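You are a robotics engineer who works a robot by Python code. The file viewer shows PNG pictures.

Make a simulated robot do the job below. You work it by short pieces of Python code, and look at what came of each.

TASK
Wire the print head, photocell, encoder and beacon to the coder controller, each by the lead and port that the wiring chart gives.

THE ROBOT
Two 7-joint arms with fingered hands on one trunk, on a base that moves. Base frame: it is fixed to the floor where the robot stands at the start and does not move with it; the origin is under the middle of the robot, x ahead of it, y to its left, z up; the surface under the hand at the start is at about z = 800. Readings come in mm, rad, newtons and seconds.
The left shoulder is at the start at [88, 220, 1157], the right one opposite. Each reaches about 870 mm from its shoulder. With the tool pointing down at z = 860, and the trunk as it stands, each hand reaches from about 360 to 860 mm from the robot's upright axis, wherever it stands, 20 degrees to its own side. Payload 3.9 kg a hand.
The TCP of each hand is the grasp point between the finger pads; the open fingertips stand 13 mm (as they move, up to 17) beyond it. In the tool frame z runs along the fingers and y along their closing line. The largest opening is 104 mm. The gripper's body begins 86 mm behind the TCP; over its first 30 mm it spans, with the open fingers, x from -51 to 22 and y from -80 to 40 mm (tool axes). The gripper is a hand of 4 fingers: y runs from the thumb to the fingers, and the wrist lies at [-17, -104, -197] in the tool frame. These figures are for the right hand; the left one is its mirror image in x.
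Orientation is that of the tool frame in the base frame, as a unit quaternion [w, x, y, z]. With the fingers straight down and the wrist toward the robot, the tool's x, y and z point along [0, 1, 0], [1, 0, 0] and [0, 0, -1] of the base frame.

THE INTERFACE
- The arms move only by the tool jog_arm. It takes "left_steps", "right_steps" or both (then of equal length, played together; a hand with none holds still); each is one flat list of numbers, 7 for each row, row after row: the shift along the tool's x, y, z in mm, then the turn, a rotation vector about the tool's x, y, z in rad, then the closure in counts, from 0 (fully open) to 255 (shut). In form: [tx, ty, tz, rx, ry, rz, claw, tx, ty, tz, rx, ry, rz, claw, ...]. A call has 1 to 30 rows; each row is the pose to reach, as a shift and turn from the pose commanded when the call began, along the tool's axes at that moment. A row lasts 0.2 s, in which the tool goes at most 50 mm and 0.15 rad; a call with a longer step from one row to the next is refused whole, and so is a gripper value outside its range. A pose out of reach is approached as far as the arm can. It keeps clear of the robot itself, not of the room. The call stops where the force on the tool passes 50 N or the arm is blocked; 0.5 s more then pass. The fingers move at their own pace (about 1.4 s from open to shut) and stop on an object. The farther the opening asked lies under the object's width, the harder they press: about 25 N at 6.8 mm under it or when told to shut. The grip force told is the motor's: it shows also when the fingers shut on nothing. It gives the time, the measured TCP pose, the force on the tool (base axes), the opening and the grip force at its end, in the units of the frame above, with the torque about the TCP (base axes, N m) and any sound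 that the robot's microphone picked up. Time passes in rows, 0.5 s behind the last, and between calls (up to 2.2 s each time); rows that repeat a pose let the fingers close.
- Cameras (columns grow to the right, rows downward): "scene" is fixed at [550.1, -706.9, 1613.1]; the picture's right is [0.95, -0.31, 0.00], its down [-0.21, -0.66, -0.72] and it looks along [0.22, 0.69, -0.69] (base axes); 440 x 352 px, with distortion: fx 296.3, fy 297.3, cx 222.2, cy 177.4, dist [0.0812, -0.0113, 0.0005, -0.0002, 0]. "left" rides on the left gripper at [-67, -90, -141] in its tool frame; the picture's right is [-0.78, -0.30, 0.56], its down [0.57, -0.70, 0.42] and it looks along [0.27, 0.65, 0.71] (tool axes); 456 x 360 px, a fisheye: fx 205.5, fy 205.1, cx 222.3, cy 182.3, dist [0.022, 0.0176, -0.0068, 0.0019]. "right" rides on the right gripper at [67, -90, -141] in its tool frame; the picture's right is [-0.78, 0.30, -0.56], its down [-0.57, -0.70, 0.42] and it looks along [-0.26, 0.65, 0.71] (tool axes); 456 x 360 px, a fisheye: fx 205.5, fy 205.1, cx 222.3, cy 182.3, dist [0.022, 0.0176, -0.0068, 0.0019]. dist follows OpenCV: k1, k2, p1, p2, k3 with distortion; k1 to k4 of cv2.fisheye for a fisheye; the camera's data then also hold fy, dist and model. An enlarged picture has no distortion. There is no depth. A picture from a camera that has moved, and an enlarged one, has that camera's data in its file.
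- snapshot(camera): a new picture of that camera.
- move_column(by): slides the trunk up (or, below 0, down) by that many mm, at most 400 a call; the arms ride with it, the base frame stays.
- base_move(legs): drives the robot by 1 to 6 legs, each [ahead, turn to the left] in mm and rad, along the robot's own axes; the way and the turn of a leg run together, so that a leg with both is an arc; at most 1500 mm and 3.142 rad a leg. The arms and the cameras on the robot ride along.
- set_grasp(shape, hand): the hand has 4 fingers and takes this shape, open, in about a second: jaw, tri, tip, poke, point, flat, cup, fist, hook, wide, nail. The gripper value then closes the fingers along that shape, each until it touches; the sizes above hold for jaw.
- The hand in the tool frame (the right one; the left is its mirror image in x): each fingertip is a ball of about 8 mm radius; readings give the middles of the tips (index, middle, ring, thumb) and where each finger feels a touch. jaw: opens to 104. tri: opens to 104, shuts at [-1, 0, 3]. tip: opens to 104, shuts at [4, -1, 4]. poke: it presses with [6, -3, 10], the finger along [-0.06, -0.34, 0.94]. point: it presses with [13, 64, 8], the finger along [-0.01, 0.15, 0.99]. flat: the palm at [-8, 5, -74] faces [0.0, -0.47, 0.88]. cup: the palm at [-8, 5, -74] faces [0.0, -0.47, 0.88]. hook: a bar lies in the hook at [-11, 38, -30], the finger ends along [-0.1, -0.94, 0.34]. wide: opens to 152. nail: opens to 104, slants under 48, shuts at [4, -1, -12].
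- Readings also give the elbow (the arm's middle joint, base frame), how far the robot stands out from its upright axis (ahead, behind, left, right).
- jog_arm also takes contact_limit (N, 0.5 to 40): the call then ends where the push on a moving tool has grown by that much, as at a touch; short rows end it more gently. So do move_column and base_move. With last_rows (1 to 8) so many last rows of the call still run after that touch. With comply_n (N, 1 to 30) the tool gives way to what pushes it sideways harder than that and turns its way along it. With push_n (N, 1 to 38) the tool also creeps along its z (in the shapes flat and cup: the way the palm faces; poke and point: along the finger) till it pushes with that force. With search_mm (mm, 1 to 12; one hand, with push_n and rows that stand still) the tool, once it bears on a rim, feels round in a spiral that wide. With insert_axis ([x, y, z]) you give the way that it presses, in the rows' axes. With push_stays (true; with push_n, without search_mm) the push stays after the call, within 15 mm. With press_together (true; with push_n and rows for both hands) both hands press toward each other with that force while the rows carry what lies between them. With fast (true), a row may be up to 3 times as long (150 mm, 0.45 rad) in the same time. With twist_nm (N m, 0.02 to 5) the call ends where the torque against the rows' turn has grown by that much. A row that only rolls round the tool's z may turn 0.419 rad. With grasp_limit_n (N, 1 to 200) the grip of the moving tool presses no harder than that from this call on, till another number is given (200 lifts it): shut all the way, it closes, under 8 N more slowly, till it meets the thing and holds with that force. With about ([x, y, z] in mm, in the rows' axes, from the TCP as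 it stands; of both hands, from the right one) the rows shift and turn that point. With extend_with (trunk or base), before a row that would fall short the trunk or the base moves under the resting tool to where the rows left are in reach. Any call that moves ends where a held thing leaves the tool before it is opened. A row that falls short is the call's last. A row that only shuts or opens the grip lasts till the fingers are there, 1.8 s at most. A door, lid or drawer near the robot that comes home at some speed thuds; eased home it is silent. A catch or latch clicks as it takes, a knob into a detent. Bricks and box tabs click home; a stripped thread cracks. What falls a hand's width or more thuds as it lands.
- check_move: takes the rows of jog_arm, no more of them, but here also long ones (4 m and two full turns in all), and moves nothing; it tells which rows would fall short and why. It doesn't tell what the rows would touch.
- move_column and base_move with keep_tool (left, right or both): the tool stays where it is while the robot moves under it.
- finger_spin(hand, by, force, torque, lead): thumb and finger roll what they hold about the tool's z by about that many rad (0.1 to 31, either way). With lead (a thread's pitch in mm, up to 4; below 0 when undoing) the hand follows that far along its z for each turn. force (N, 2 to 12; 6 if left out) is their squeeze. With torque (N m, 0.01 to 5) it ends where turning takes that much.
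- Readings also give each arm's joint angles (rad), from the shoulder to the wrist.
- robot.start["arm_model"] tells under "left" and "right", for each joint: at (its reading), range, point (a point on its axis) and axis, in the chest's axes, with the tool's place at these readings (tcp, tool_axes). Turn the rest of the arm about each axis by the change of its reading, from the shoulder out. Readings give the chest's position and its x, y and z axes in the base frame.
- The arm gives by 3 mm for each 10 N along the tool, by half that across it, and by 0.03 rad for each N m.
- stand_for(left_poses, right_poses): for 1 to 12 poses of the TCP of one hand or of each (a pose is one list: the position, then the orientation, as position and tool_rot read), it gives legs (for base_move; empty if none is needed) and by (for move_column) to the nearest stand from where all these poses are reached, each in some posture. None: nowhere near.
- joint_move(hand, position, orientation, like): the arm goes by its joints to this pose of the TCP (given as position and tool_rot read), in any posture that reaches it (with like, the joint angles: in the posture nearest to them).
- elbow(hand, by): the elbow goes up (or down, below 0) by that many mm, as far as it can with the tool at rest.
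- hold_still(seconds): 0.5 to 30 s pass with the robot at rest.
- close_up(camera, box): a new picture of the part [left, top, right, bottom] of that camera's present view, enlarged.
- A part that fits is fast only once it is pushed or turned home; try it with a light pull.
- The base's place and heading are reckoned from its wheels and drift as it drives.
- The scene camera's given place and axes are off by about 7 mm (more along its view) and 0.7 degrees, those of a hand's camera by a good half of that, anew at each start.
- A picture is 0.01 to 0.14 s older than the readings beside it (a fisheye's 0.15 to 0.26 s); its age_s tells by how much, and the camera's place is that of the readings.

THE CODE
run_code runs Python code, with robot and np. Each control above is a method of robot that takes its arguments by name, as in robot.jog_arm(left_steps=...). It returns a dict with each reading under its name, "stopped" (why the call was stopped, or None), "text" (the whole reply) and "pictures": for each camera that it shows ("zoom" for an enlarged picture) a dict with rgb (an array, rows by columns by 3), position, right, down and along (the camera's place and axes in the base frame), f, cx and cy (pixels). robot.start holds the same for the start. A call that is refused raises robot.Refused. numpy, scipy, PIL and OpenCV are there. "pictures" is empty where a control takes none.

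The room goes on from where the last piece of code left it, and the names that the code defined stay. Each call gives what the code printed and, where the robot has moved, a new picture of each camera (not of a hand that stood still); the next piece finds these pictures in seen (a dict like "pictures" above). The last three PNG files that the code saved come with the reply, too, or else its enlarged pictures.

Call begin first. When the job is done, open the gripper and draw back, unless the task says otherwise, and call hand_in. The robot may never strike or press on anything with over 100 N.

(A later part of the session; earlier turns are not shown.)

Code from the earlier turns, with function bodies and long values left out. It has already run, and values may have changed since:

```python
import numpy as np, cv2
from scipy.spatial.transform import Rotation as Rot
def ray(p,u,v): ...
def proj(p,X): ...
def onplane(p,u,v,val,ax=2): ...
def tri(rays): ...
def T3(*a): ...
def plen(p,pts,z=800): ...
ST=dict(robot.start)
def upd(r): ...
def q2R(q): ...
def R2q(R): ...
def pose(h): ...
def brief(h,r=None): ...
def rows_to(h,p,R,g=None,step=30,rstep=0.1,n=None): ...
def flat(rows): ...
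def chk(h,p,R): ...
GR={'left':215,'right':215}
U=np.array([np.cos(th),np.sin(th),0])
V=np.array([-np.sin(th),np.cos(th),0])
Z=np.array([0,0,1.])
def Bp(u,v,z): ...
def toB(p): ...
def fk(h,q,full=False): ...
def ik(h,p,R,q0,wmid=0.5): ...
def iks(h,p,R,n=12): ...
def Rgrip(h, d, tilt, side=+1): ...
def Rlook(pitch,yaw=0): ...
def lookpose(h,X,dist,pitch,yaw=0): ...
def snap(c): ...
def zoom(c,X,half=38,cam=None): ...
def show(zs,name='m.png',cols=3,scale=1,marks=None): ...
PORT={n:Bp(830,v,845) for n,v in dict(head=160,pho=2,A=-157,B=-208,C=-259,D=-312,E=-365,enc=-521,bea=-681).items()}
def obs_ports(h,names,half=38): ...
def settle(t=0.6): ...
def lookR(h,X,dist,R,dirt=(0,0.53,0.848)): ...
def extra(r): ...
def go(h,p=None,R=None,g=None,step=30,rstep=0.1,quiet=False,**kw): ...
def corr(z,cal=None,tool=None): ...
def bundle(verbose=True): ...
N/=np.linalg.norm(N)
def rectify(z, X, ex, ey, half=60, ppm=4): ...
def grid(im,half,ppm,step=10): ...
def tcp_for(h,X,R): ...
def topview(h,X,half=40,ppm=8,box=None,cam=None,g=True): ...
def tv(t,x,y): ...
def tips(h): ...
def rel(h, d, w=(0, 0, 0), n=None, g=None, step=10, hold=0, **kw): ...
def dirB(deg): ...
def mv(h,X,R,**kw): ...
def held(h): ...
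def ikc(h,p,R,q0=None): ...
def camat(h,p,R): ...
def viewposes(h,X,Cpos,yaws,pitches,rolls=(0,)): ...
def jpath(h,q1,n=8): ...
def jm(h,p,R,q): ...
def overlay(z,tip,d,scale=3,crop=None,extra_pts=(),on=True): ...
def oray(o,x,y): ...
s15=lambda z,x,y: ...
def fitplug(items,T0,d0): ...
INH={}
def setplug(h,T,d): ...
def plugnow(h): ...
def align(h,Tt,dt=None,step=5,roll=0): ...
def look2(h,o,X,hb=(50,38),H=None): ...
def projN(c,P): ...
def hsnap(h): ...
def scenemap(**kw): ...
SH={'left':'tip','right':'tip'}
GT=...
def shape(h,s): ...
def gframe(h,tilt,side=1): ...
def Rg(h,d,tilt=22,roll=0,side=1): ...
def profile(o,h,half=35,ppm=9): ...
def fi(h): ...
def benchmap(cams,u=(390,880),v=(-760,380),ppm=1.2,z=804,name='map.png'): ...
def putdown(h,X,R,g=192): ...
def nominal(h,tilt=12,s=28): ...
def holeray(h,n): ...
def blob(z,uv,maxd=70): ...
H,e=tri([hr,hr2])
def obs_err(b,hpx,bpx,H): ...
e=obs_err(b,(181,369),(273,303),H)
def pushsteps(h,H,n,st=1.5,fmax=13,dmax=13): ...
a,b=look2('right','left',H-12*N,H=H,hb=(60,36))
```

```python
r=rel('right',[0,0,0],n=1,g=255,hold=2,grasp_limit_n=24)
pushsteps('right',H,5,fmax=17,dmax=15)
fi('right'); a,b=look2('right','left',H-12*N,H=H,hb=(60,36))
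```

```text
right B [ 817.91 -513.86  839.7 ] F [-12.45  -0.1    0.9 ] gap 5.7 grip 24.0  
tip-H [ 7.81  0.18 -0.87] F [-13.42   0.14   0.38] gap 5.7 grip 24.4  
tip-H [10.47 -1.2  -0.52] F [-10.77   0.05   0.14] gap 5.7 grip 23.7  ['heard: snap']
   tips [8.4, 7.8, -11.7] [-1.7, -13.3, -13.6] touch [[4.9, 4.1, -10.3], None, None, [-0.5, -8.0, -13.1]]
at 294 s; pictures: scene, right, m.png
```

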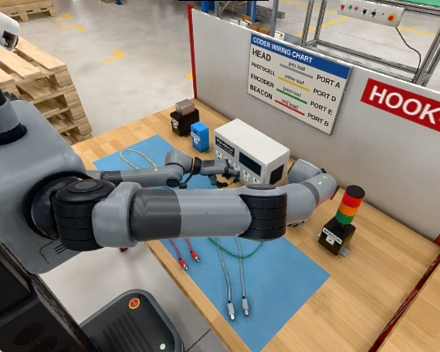

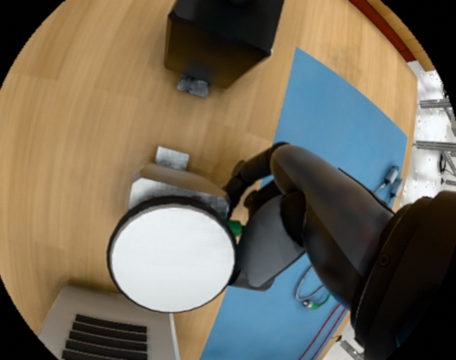

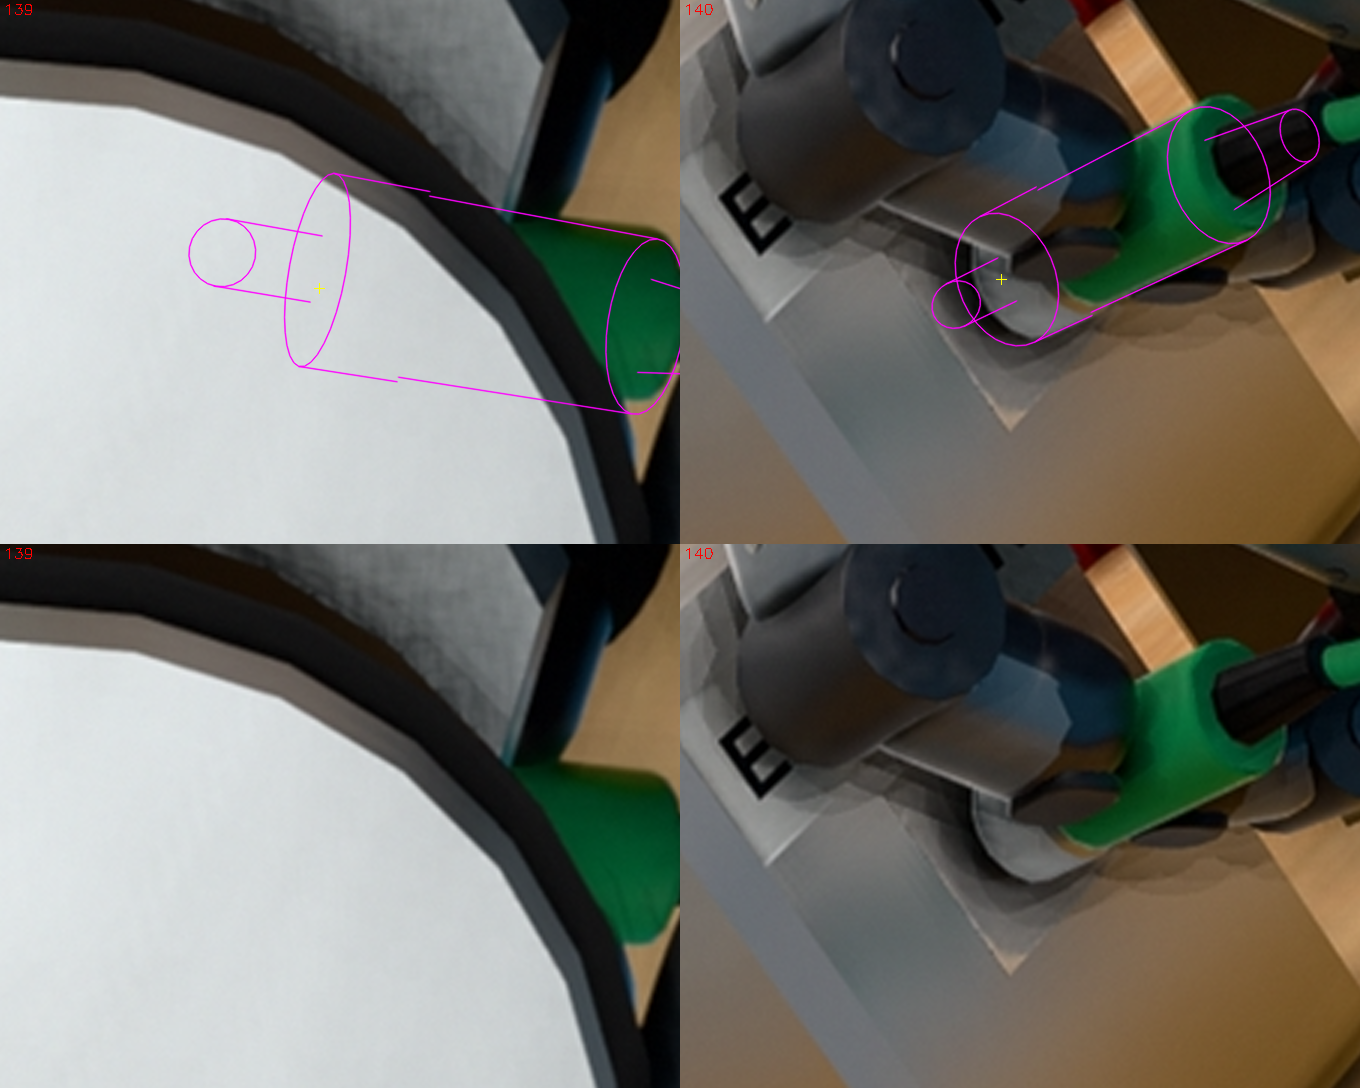

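```python
pushsteps('right',H,2,st=1.2,fmax=14,dmax=15)
def unload(h,H,target=3.0,n=10):
    for i in range(n):
        F=toB(ST[h+'_mean force'])[0]
        if F>target-0.7: break
        st=-float(np.clip((target-F)/4.0,0.5,2.0))
        p0,R0=pose(h); dd=R0.T@N*st
        r=upd(robot.jog_arm(**{h+'_steps':flat([list(dd*k)+[0,0,0,GR[h]] for k in(0.5,1,1,1,1)])}))
        print(' back',round(st,1),'tip-H',toB(plugnow(h)[0]-H),'F',toB(r[h+'_mean force']),extra(r) or '')
unload('right',H,3.5)
a,b=look2('right','left',H-12*N,H=H,hb=(60,36))
```

```text
tip-H [10.99 -0.99 -0.82] F [-12.38   0.15   1.03] gap 5.7 grip 23.8  
tip-H [11.13 -0.87 -0.61] F [-14.32   0.56   0.06] gap 5.7 grip 23.4  
 back -2.0 tip-H [10.94 -0.88 -0.4 ] F [-10.71   0.01   0.14] 
 back -2.0 tip-H [10.92 -0.94 -0.37] F [-7.53  0.14  0.25] 
 back -2.0 tip-H [10.27 -0.61 -0.15] F [-4.7  -0.44  0.84] 
 back -2.0 tip-H [ 9.61  1.68 -0.54] F [-0.13  0.86  0.56] 
 back -0.9 tip-H [ 9.54  1.51 -0.68] F [0.92 1.95 0.6 ] 
 back -0.6 tip-H [ 9.41  1.22 -0.54] F [2.98 1.43 0.71]
at 303 s; pictures: scene, m.png
```

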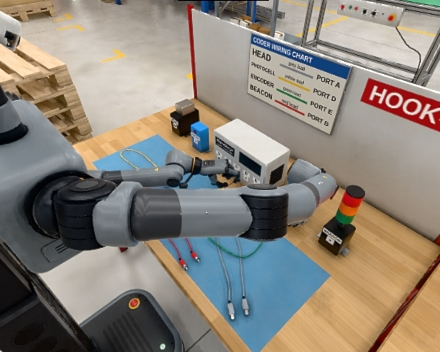

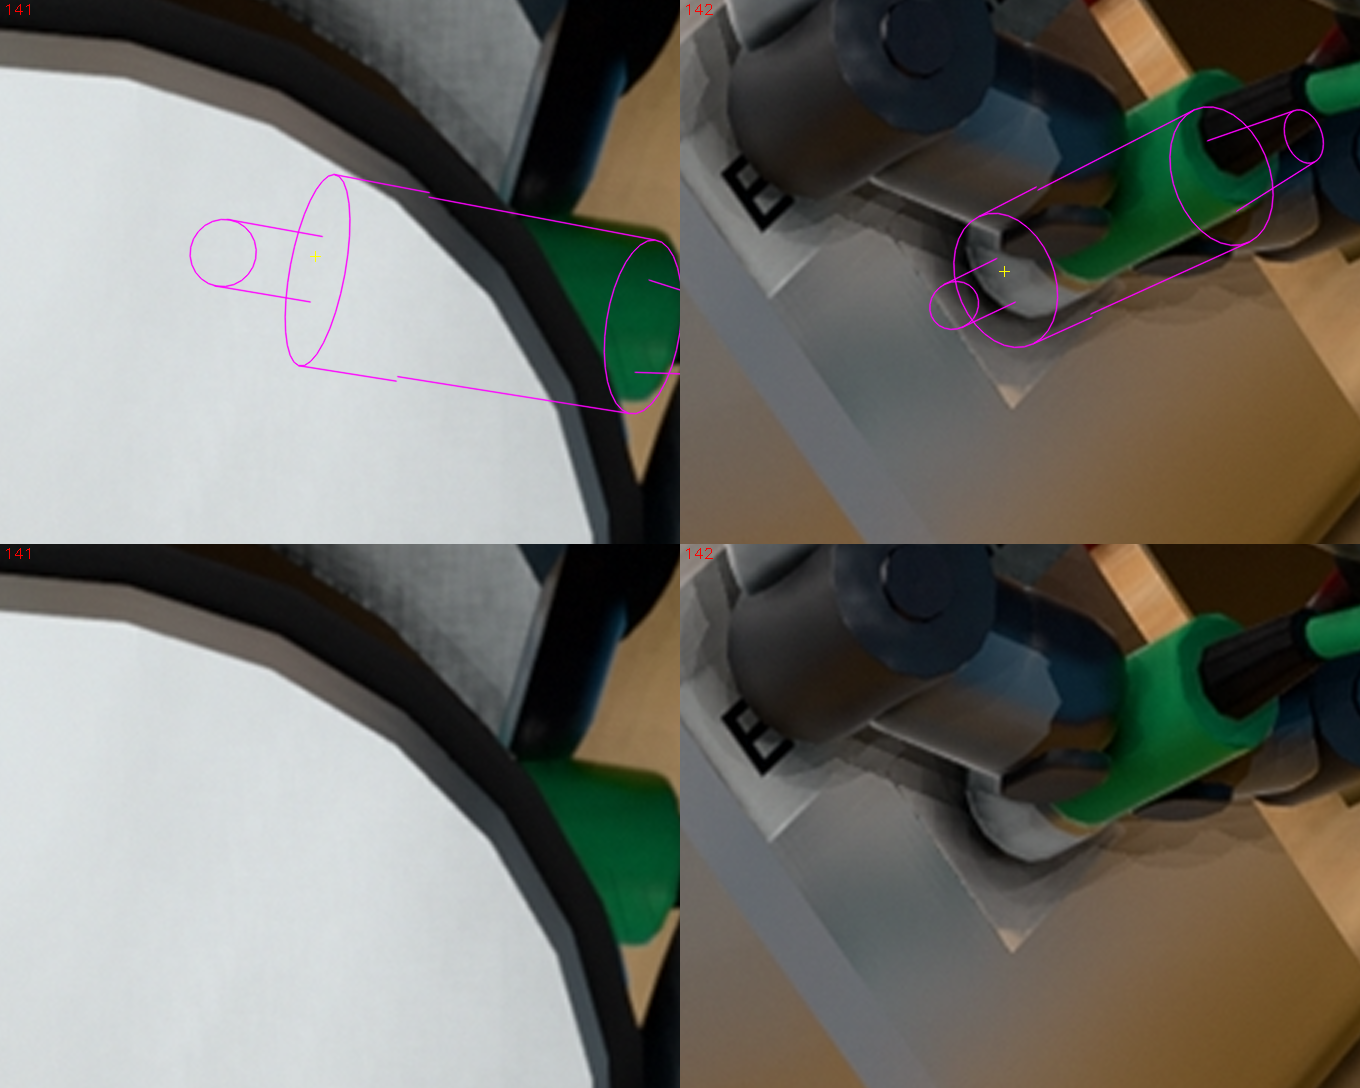

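```python
def release(h,g=190,dist=45):
    r=rel(h,N*1.2,n=1,hold=2); print(toB(ST[h+'_mean force']))
    r=rel(h,[0,0,0],n=1,g=g,hold=2)
    p,R=pose(h); r=rel(h,-R[:,2]*dist-N*8,step=5,contact_limit=4)
    return r
r=release('right'); r=rel('right',-N*50+Z*50,step=15); settle()
z=zoom('left',H-15*N,36)
r=go('left',Bp(680,-200,950),Rlook(15,-20)); r=mv('right',Bp(690,-650,950),Rg('right',U,12,20)); settle()
c=hsnap('left'); benchmap([c,zoom('left',Bp(640,-400,800),75,c)],v=(-700,0),ppm=1.8); show([z],scale=1.5)
```

```text
right B [ 820.01 -513.02  840.1 ] F [2.04 1.19 0.9 ] gap 5.9 grip 24.4  
[1.57 2.2  0.73]
right B [ 819.48 -513.99  841.1 ] F [0.17 0.14 0.4 ] gap 26.9 grip 0.0  
right B [ 803.91 -542.46  875.8 ] F [ 0.21 -0.53 -0.8 ] gap 26.8 grip 0.1  
right B [ 752.75 -542.51  926.7 ] F [-0.84  0.58  0.2 ] gap 26.8 grip 0.0  
left B [ 677.86 -199.9   950.6 ] err 2.2 0.003 F [ 0.09 -0.04  0.4 ] gap 25.8 grip 0.0 q [ 0.02  0.22 -0.59  2.29 -0.07 -1.31  0.31] elb [282.   6. 927.]  
right B [ 687.65 -648.21  935.9 ] err 2.6 0.004 F [-0.16 -0.37 -0.2 ] gap 26.8 grip 0.0 q [ 1.56  1.63 -1.88  1.76 -1.64  1.27 -0.78] elb [ 386. -740. 1303.]
at 313 s; pictures: scene, right, left, map.png, m.png
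```

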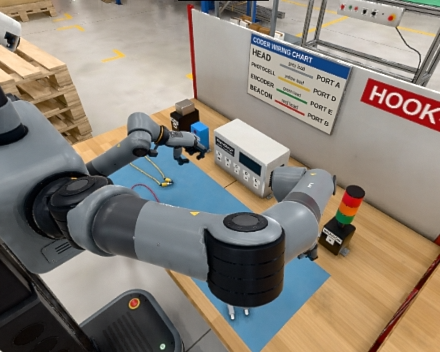

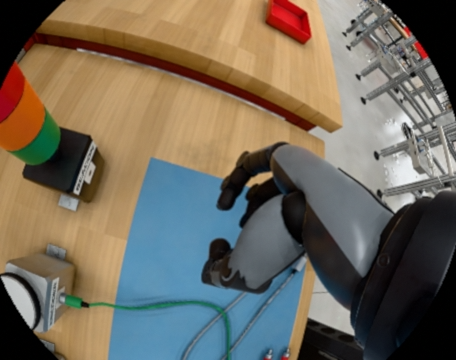

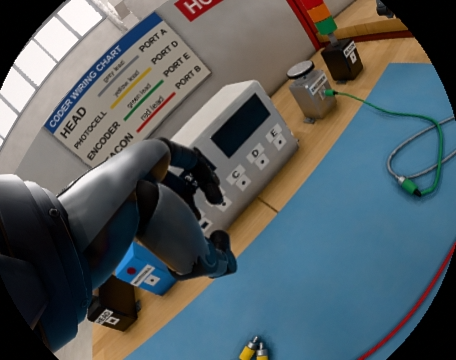

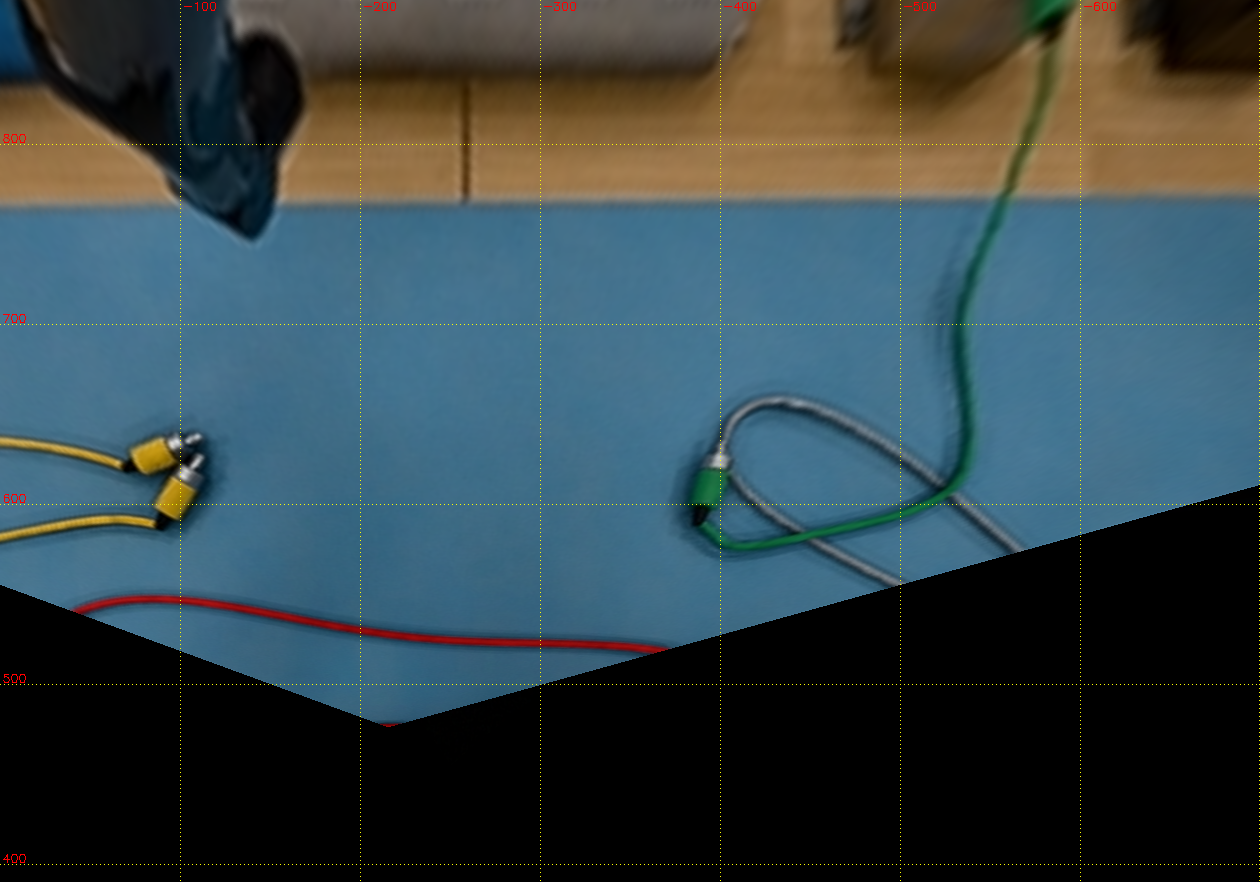

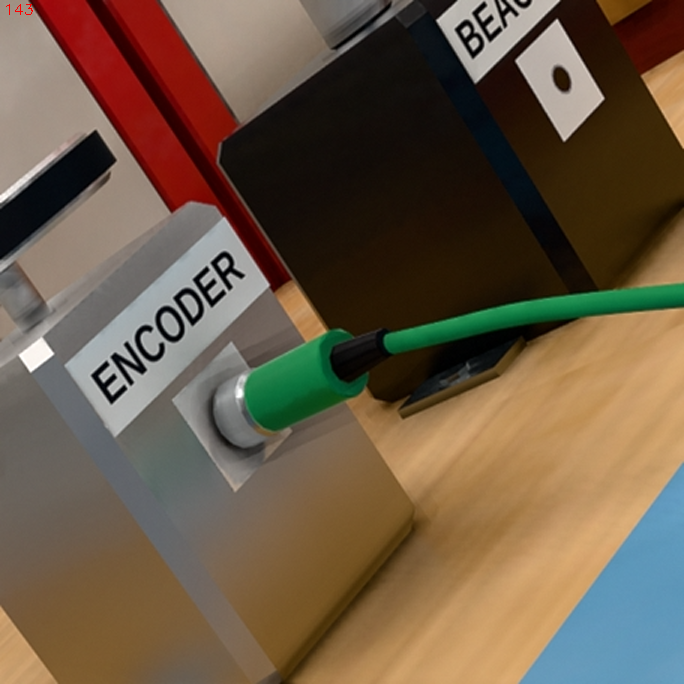

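```python
r=go('left',Bp(680,-80,980),Rlook(15,-10))
R=Rg('right',dirB(-20),12); p=tcp_for('right',Bp(585,-385,885),R); print(chk('right',p,R))
r=go('right',p,R,g=195); settle(1)
t=topview('right',Bp(612,-393,807),45,8); show([t])
```

```text
left B [680.98 -79.93 980.2 ] err 1.0 0.003 F [-0.03  0.45 -0.1 ] gap 25.8 grip 0.0 q [-0.04  0.29 -0.3   2.42  0.08 -1.4   0.27] elb [268.  36. 935.]  
every row is in reach
right fingertips at the last pose, as now bent (base frame): [[690.0, -144.0, 884.0], [668.0, -117.0, 913.0], [649.0, -109.0, 917.0], [689.0, -101.0, 883.0]]
right B [ 583.6  -384.06  870.7 ] err 1.5 0.008 F [-0.74  0.32 -0.8 ] gap 24.3 grip 0.0 q [ 1.5   0.7  -1.81  1.73 -1.54  1.69  0.44] elb [ 562. -560. 1233.]
at 318 s; pictures: scene, right, left, m.png
```

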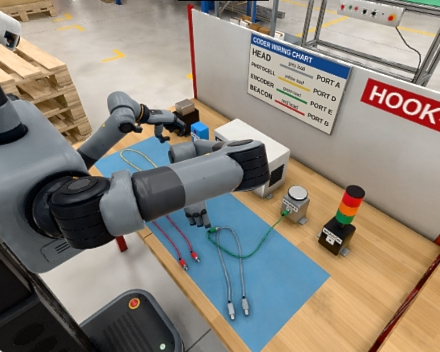

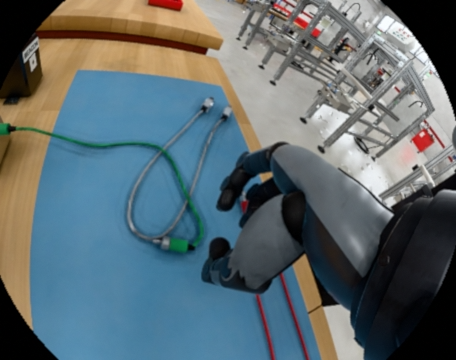

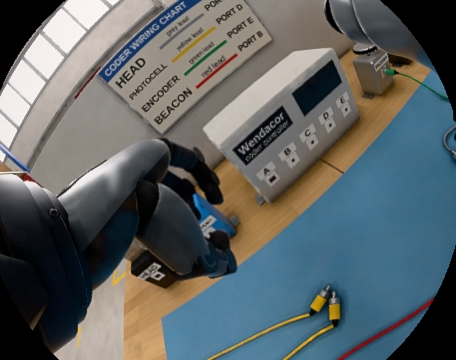

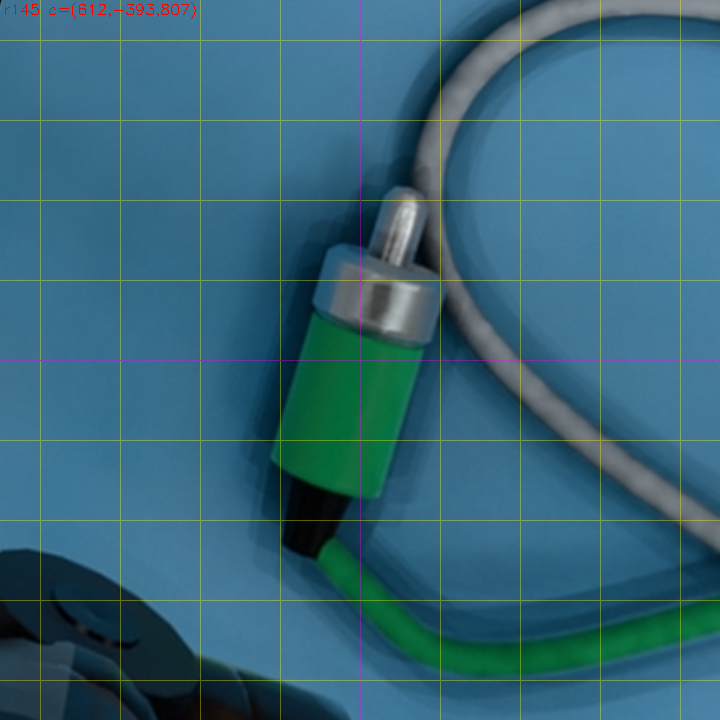

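```python
def descend(h,tip,rear,s=7,tilt=12,g=196,lat=0,side=1,zpre=828):
    d=tip-rear; L=np.linalg.norm(d); d=d/L; G=rear+s*d; R=Rg(h,d,tilt,0,side)
    thumb=-R[:,1].copy(); thumb[2]=0; thumb-=d*(thumb@d); thumb/=np.linalg.norm(thumb); G=G+lat*thumb
    print('len %.1f yaw %.0f'%(L,np.degrees(np.arctan2(d@V,d@U))),toB(G))
    G[2]=zpre; r=mv(h,G,R,g=g,step=15,rstep=0.07); 
    if not r['ok']: return None
    settle(); e=G-held(h); e[2]=816-held(h)[2]; r=rel(h,e,step=5,contact_limit=4)
    if not r['stopped']: r=rel(h,-Z*13,step=0.8,contact_limit=2.5)
    settle(); print(toB(ST[h+'_mean force']),[toB(x) for x in tips(h)],toB(held(h)-G))
    return zoom(h,held(h),45)
def closeon(h,f=18,lift=25):
    r=rel(h,[0,0,0],n=1,g=255,hold=3,grasp_limit_n=5,push_n=2); fi(h)
    r=rel(h,[0,0,0],n=1,g=255,hold=2,grasp_limit_n=10); z1=zoom(h,held(h),45)
    r=rel(h,Z*lift,step=4,hold=2)
    r=rel(h,[0,0,0],n=1,g=255,hold=3,grasp_limit_n=f); fi(h)
    return [z1,zoom(h,held(h),45)]
z=descend('right',tv(t,408,186),tv(t,326,476),7,lat=1.5); show([z],scale=1.5)
```

```text
len 37.7 yaw -16 [ 604.64 -389.21  807.  ]
right B [ 602.63 -389.39  813.9 ] err 0.8 0.003 F [-0.11  0.26 -0.5 ] gap 24.3 grip 0.0 q [ 1.43  0.61 -1.86  1.59 -1.63  1.62  0.33] elb [ 563. -548. 1203.]  
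right B [ 602.75 -388.35  802.1 ] F [ 0.76 -0.76  0.2 ] gap 24.3 grip 0.1  
right B [ 603.34 -388.5   795.6 ] F [0.16 0.37 0.4 ] gap 25.4 grip 0.0 stopped in row 12 (right hand): the force on the tool changed by as much as was asked; the commanded pose now lies on the row's line, as far along as the tool got ["stopped in row 12 (right hand): the force on the tool changed by as much as was asked; the commanded pose now lies on the row's line, as far along as the tool got"]
[-0.17  0.01  0.65] [array([ 597.42, -409.45,  809.11]), array([ 609.66, -370.  ,  808.96])] [ -0.94   0.31 -18.61]
at 324 s; pictures: scene, right, m.png
```

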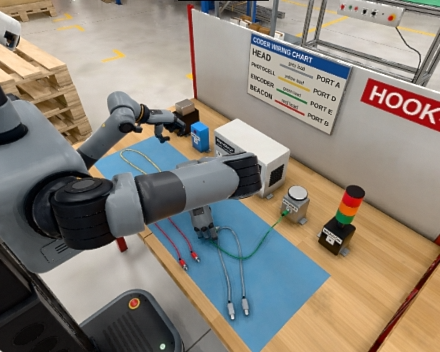

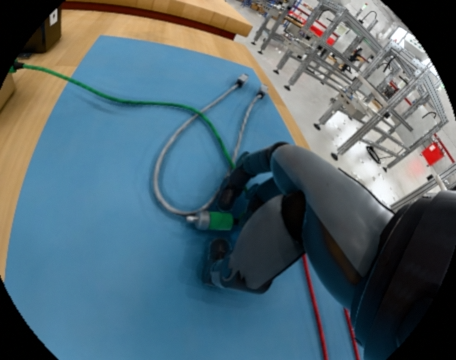

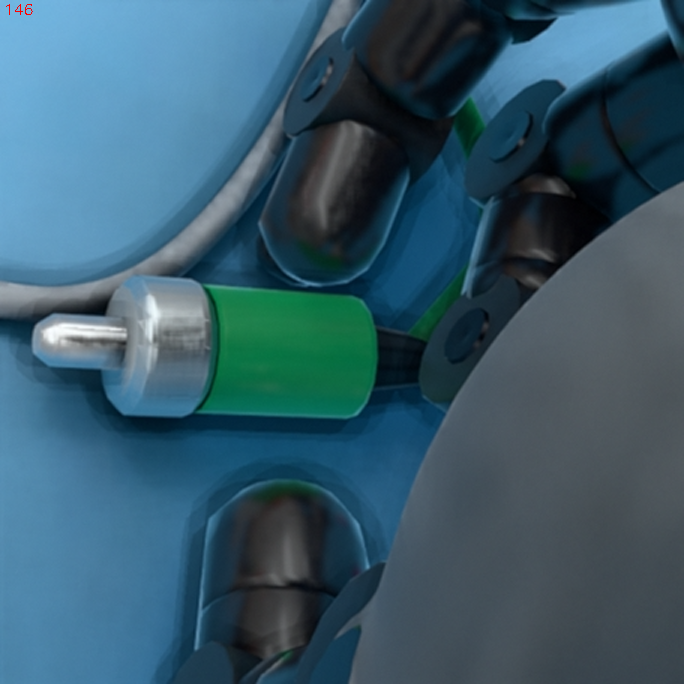

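```python
zs=closeon('right'); show(zs,scale=1.5)
```

```text
right B [ 602.29 -388.92  795.6 ] F [ 0.76 -0.76  2.5 ] gap 9.5 grip 4.9  
   tips [8.3, 9.2, -11.8] [-0.5, -15.7, -14.3] touch [[5.8, 4.5, -12.2], None, None, [0.3, -9.7, -9.8]]
right B [ 601.94 -388.98  793.5 ] F [1.16 0.16 3.2 ] gap 8.1 grip 9.9  
right B [ 602.21 -390.63  818.4 ] F [0.08 0.18 0.2 ] gap 7.7 grip 10.6  
right B [ 602.16 -390.49  818.3 ] F [-0.67  0.72 -0.3 ] gap 6.9 grip 18.1  
   tips [7.5, 7.3, -11.4] [-1.0, -14.1, -13.4] touch [[5.3, 3.5, -11.6], None, None, [1.4, -9.7, -12.7]]
at 330 s; pictures: scene, right, m.png
```

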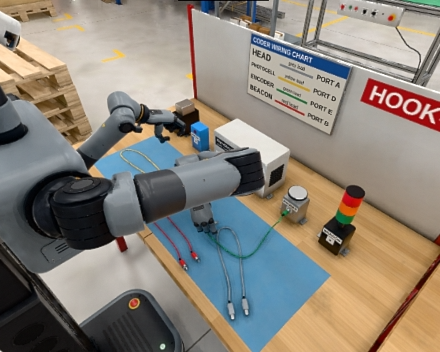

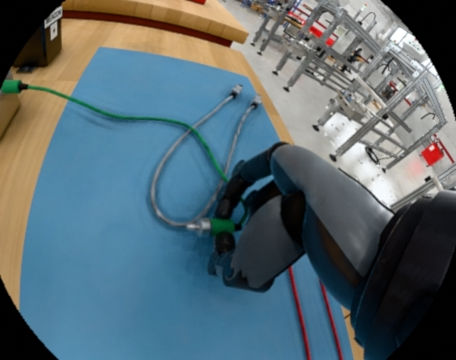

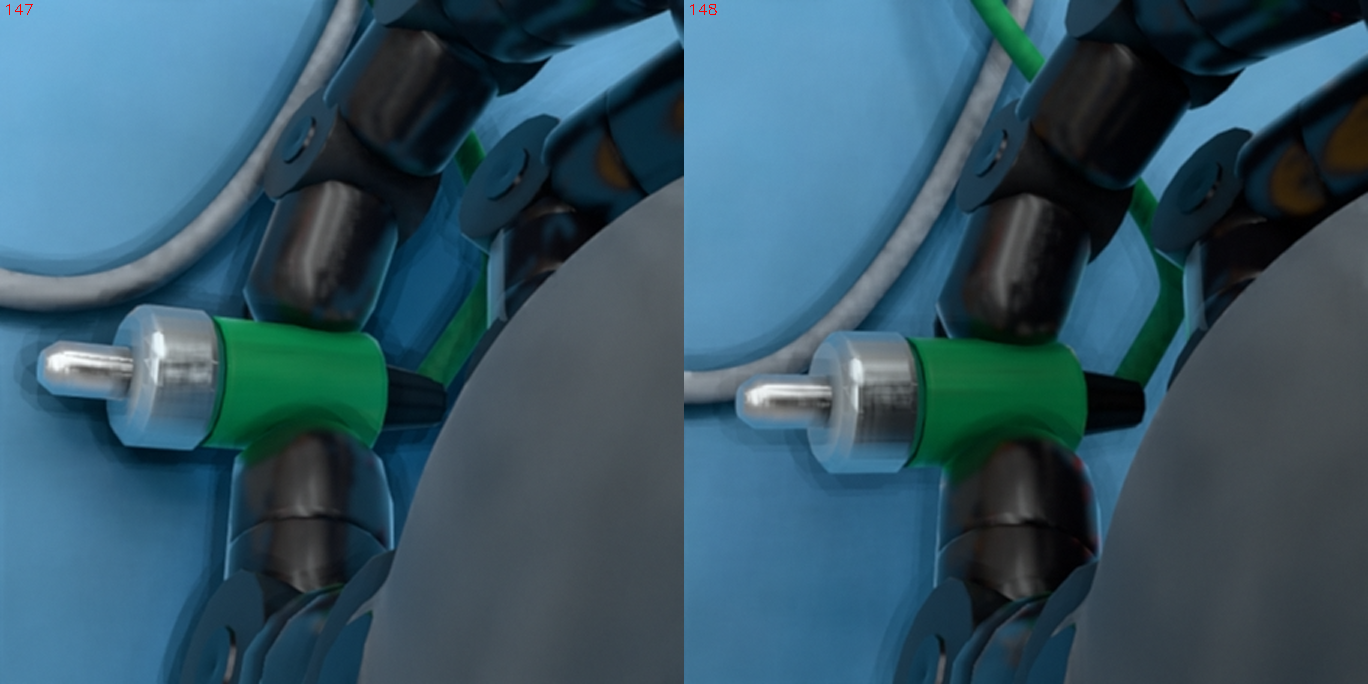

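```python
R=Rg('right',dirB(-25),12)
r=mv('right',Bp(680,-350,830),R,step=12)
r=rel('right',-Z*13,step=5); r=rel('right',-Z*12,step=0.8,contact_limit=2.5)
r=rel('right',[0,0,0],n=1,g=200,hold=2); settle(1)
G=held('right'); G[2]=807
t=topview('right',G+5*U,40,8); show([t,t['z']]); print(toB(held('right')),[toB(x) for x in tips('right')])
```

```text
right B [ 678.24 -347.27  818.1 ] err 2.9 0.004 F [ 0.54 -0.01 -0.7 ] gap 6.8 grip 17.6 q [ 1.42  0.43 -1.79  1.15 -1.54  1.69  0.21] elb [ 568. -498. 1185.]  
right B [ 677.4  -348.22  804.8 ] F [0.07 1.17 0.2 ] gap 6.6 grip 17.9  
right B [ 677.69 -347.79  795.6 ] F [0.39 0.92 1.3 ] gap 6.5 grip 17.9 stopped in row 14 (right hand): the force on the tool changed by as much as was asked; the commanded pose now lies on the row's line, as far along as the tool got ["stopped in row 14 (right hand): the force on the tool changed by as much as was asked; the commanded pose now lies on the row's line, as far along as the tool got"]
right B [ 677.78 -347.83  795.4 ] F [ 0.41 -0.07  0.1 ] gap 23.3 grip 0.0  
[ 679.53 -347.96  808.7 ] [array([ 671.48, -365.7 ,  807.92]), array([ 688.43, -332.08,  808.53])]
at 339 s; pictures: scene, right, m.png
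```

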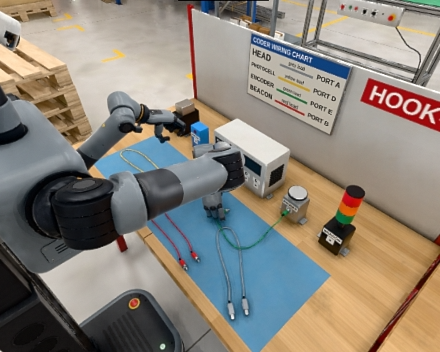

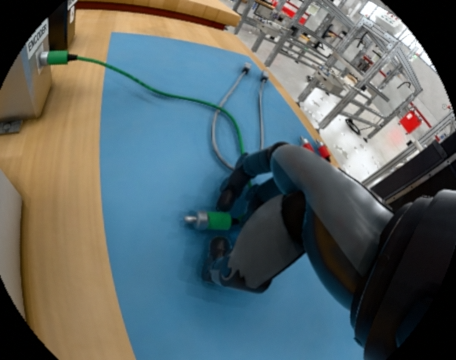

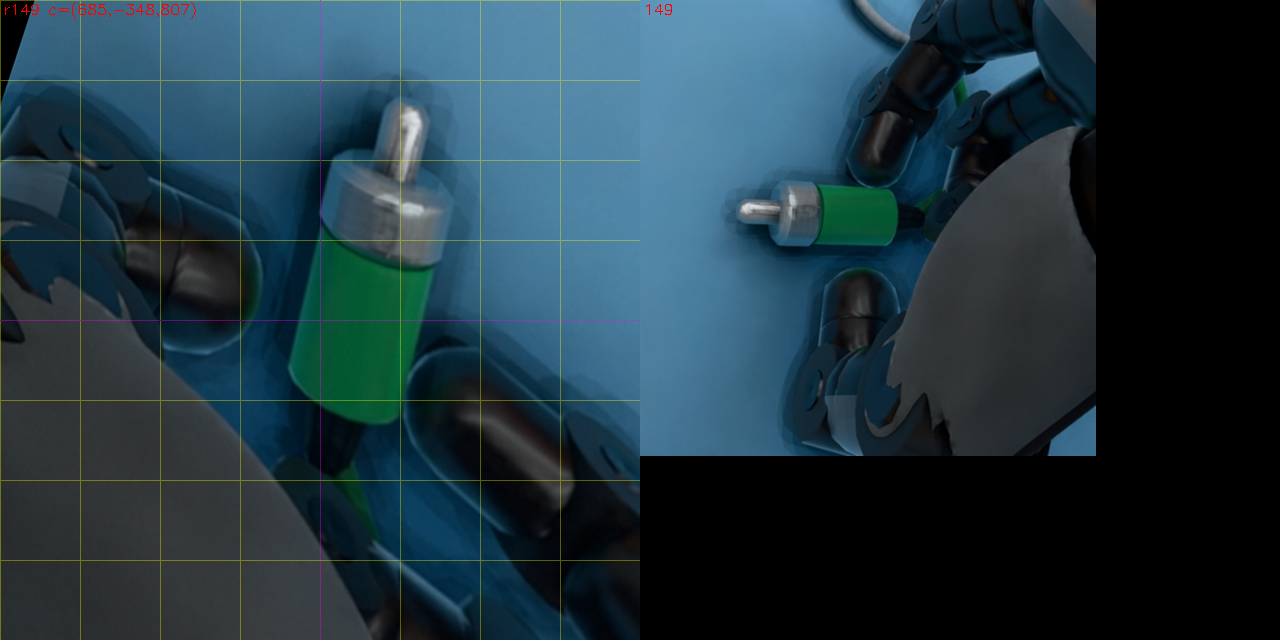

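```python
SKEW={'left':14.4,'right':4.0}
def gframe(h,tilt,side=1):
    m=np.array([1,1,1.]) if h=='right' else np.array([-1,1,1.])
    c,yg=GT[SH[h]]; k=np.radians(SKEW[h]); yg=np.array([np.sin(k),np.cos(k),0.04]); yg=yg/np.linalg.norm(yg)
    xg=np.array([1,0,0.])-yg*yg[0]; xg/=np.linalg.norm(xg); zg=np.cross(xg,yg); a=np.radians(tilt); xg=xg*side
    d=(np.cos(a)*xg+np.sin(a)*zg)*m; dn=(-np.sin(a)*xg+np.cos(a)*zg)*m
    return c*m,d,dn
tip=tv(t,408,96); rear=tv(t,346,392); d=(tip-rear)/np.linalg.norm(tip-rear); G=rear+9*d+1.0*V; G[2]=810.5
r=rel('right',Z*2,n=1,hold=1)
r=mv('right',G,Rg('right',d,12),step=3,rstep=0.04); settle(1)
G[2]=807; t=topview('right',G+5*U,40,8); show([t,t['z']]); print(toB(held('right')),[toB(x) for x in tips('right')])
```

```text
right B [ 678.57 -349.04  797.9 ] F [ 0.05  0.63 -0.4 ] gap 23.1 grip 0.0  
right B [ 681.76 -352.26  796.6 ] err 1.3 0.004 F [-0.33  0.25  0.3 ] gap 23.1 grip 0.1 q [ 1.45  0.4  -1.89  1.26 -1.71  1.61 -0.01] elb [ 571. -489. 1191.]  
[ 683.6  -351.25  809.85] [array([ 683.31, -370.74,  809.84]), array([ 685.4 , -333.15,  808.95])]
at 343 s; pictures: scene, right, m.png
```

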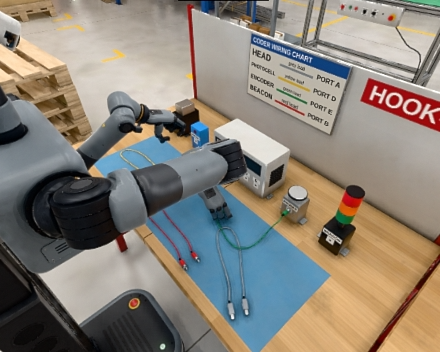

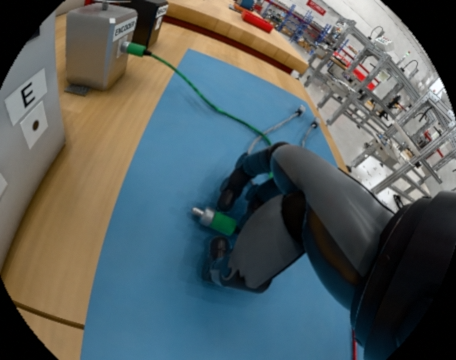

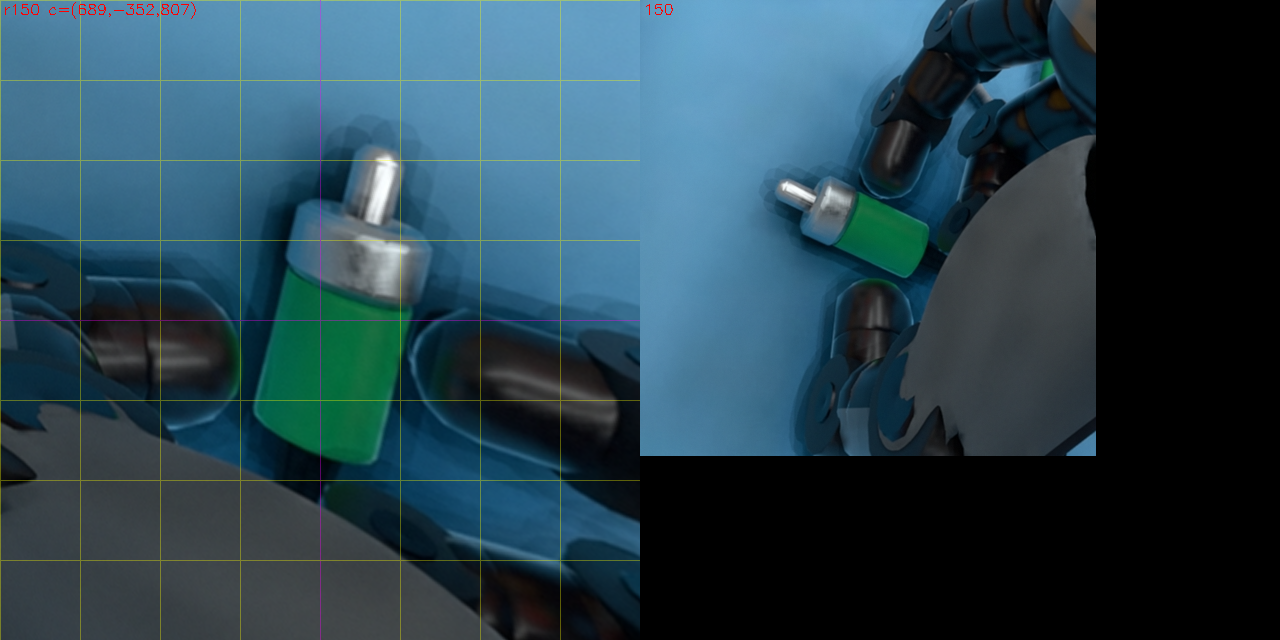

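```python
r=rel('right',-d*1.0,n=1); r=rel('right',-Z*5,step=0.6,contact_limit=2)
zs=closeon('right',16); show(zs,scale=1.5)
```

```text
right B [ 680.46 -353.01  796.8 ] F [0.21 0.24 0.1 ] gap 23.1 grip 0.0  
right B [ 680.72 -352.9   796.4 ] F [ 0.68 -0.18  1.2 ] gap 23.3 grip 0.1 stopped in row 4 (right hand): the force on the tool changed by as much as was asked; the commanded pose now lies on the row's line, as far along as the tool got ["stopped in row 4 (right hand): the force on the tool changed by as much as was asked; the commanded pose now lies on the row's line, as far along as the tool got"]
right B [ 681.77 -352.48  794.7 ] F [ 0.29 -0.34  3.1 ] gap 9.3 grip 5.1  
   tips [8.3, 9.3, -11.4] [-0.2, -16.1, -14.3] touch [[6.3, 4.0, -12.2], None, None, [1.1, -10.4, -12.6]]
right B [ 682.06 -352.06  794.8 ] F [1.43 0.8  3.  ] gap 8.1 grip 10.3  
right B [ 680.87 -353.07  820.  ] F [-0.18  0.08 -0.4 ] gap 8.0 grip 10.0  
right B [ 680.91 -352.98  819.9 ] F [-0.32  0.03 -0.2 ] gap 5.9 grip 15.9  
   tips [7.9, 8.4, -11.4] [0.4, -14.0, -14.3] touch [[5.8, 4.6, -10.8], None, None, [0.3, -8.6, -12.0]]
at 350 s; pictures: scene, right, m.png
```

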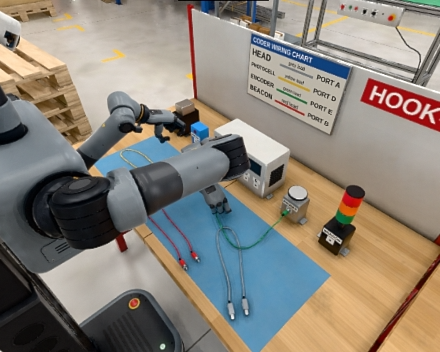

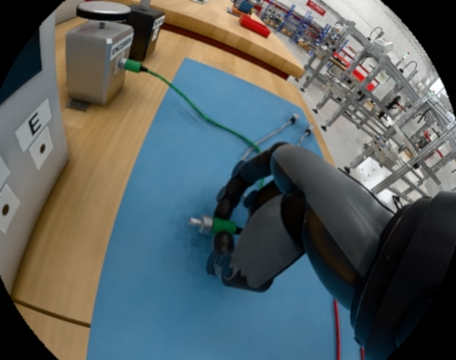

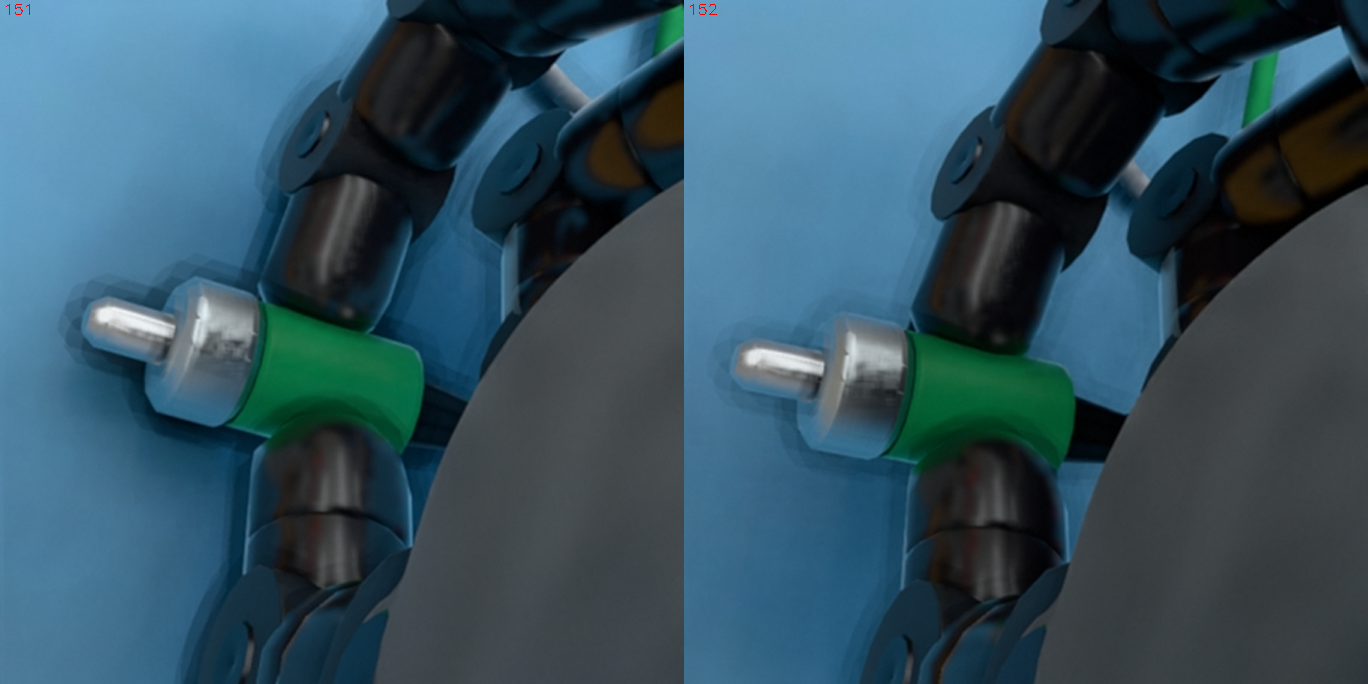

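```python
INH['right']=(np.array([29.1,-12.4,-3.2]),np.array([0.93,-0.32,0.18])/np.linalg.norm([0.93,-0.32,0.18]))
def Rin(h,d,roll):
    dt=INH[h][1]; dn=np.array([0,0.04,1.]); dn=dn-dt*(dn@dt); dn/=np.linalg.norm(dn)
    d=d/np.linalg.norm(d); down=-Z+d*(Z@d); down/=np.linalg.norm(down); down=Rot.from_rotvec(d*np.radians(roll)).apply(down)
    return np.c_[d,down,np.cross(d,down)]@np.c_[dt,dn,np.cross(dt,dn)].T
def mvtip(h,T,d,roll,**kw):
    R=Rin(h,d,roll); return go(h,T-R@INH[h][0],R,**kw)
for n in PORT: PORT[n]=PORT[n]+1.3*N
PORT['enc']=H.copy()
R=Rin('right',N,42); print(chk('right',PORT['E']+10*N-R@INH['right'][0],R))
r=rel('right',Z*25,step=10)
r=mvtip('right',PORT['E']-105*N,N,42,step=12,rstep=0.06)
vp=viewposes('left',PORT['E']-20*N,Bp(600,-120,915),[-38],[36]); p,R,q=vp[0]; print(chk('left',p,R))
r=go('left',p,R); settle(1)
X2,hr2=holeray('right','E'); X,hr=holeray('left','E')
H,e=tri([hr,hr2]); print(toB(H),e)
r=align('right',H-35*N,step=10)
a,b=look2('right','left',plugnow('right')[0]-5*N,H=H,hb=(60,36))
```

```text
every row is in reach
right fingertips at the last pose, as now bent (base frame): [[900.0, -21.0, 844.0], [887.0, -46.0, 885.0], [869.0, -51.0, 893.0], [894.0, -8.0, 861.0]]
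right B [ 681.39 -352.86  843.9 ] F [-0.14  0.17 -0.2 ] gap 5.9 grip 15.9  
right B [ 700.93 -359.06  843.5 ] err 1.2 0.007 F [ 0.96 -0.3  -0.5 ] gap 5.9 grip 15.8 q [ 1.23  1.07 -1.61  1.61 -1.44  1.01 -0.47] elb [ 500. -667. 1204.]  
0 -38 36 0 tcp [ 764. -163.  854.] [296. 127.] [ 0.06  0.58 -0.53  1.9   0.67 -0.36 -0.15] m 0.61
every row is in reach
left fingertips at the last pose, as now bent (base frame): [[773.0, 140.0, 875.0], [740.0, 169.0, 889.0], [738.0, 189.0, 893.0], [742.0, 157.0, 852.0]]
left B [ 764.02 -162.63  854.3 ] err 0.6 0.006 F [ 0.33 -0.25  0.2 ] gap 25.8 grip 0.0 q [ 0.03  0.5  -0.46  1.91  0.73 -0.42 -0.28] elb [286.  90. 956.]  
hole from right [ 836.1  -360.81  851.58] vs [ 836.11 -363.33  850.43] ray [ 0.4   0.38 -0.84]
hole from left [ 836.12 -364.09  848.44] vs [ 836.11 -363.33  850.43] ray [ 0.69 -0.7  -0.19]
[ 835.35 -361.32  849.87] [1.69, 1.69]
right B [ 770.2  -357.63  842.2 ] F [ 0.01 -0.22 -0.1 ] gap 5.9 grip 16.3  
 tip-target [ 0.26 -0.65  0.29] dir [ 0.   -0.29  0.08] q [ 1.23  0.92 -1.56  1.31 -1.36  1.07 -0.62]
at 360 s; pictures: scene, right, left, m.png
```

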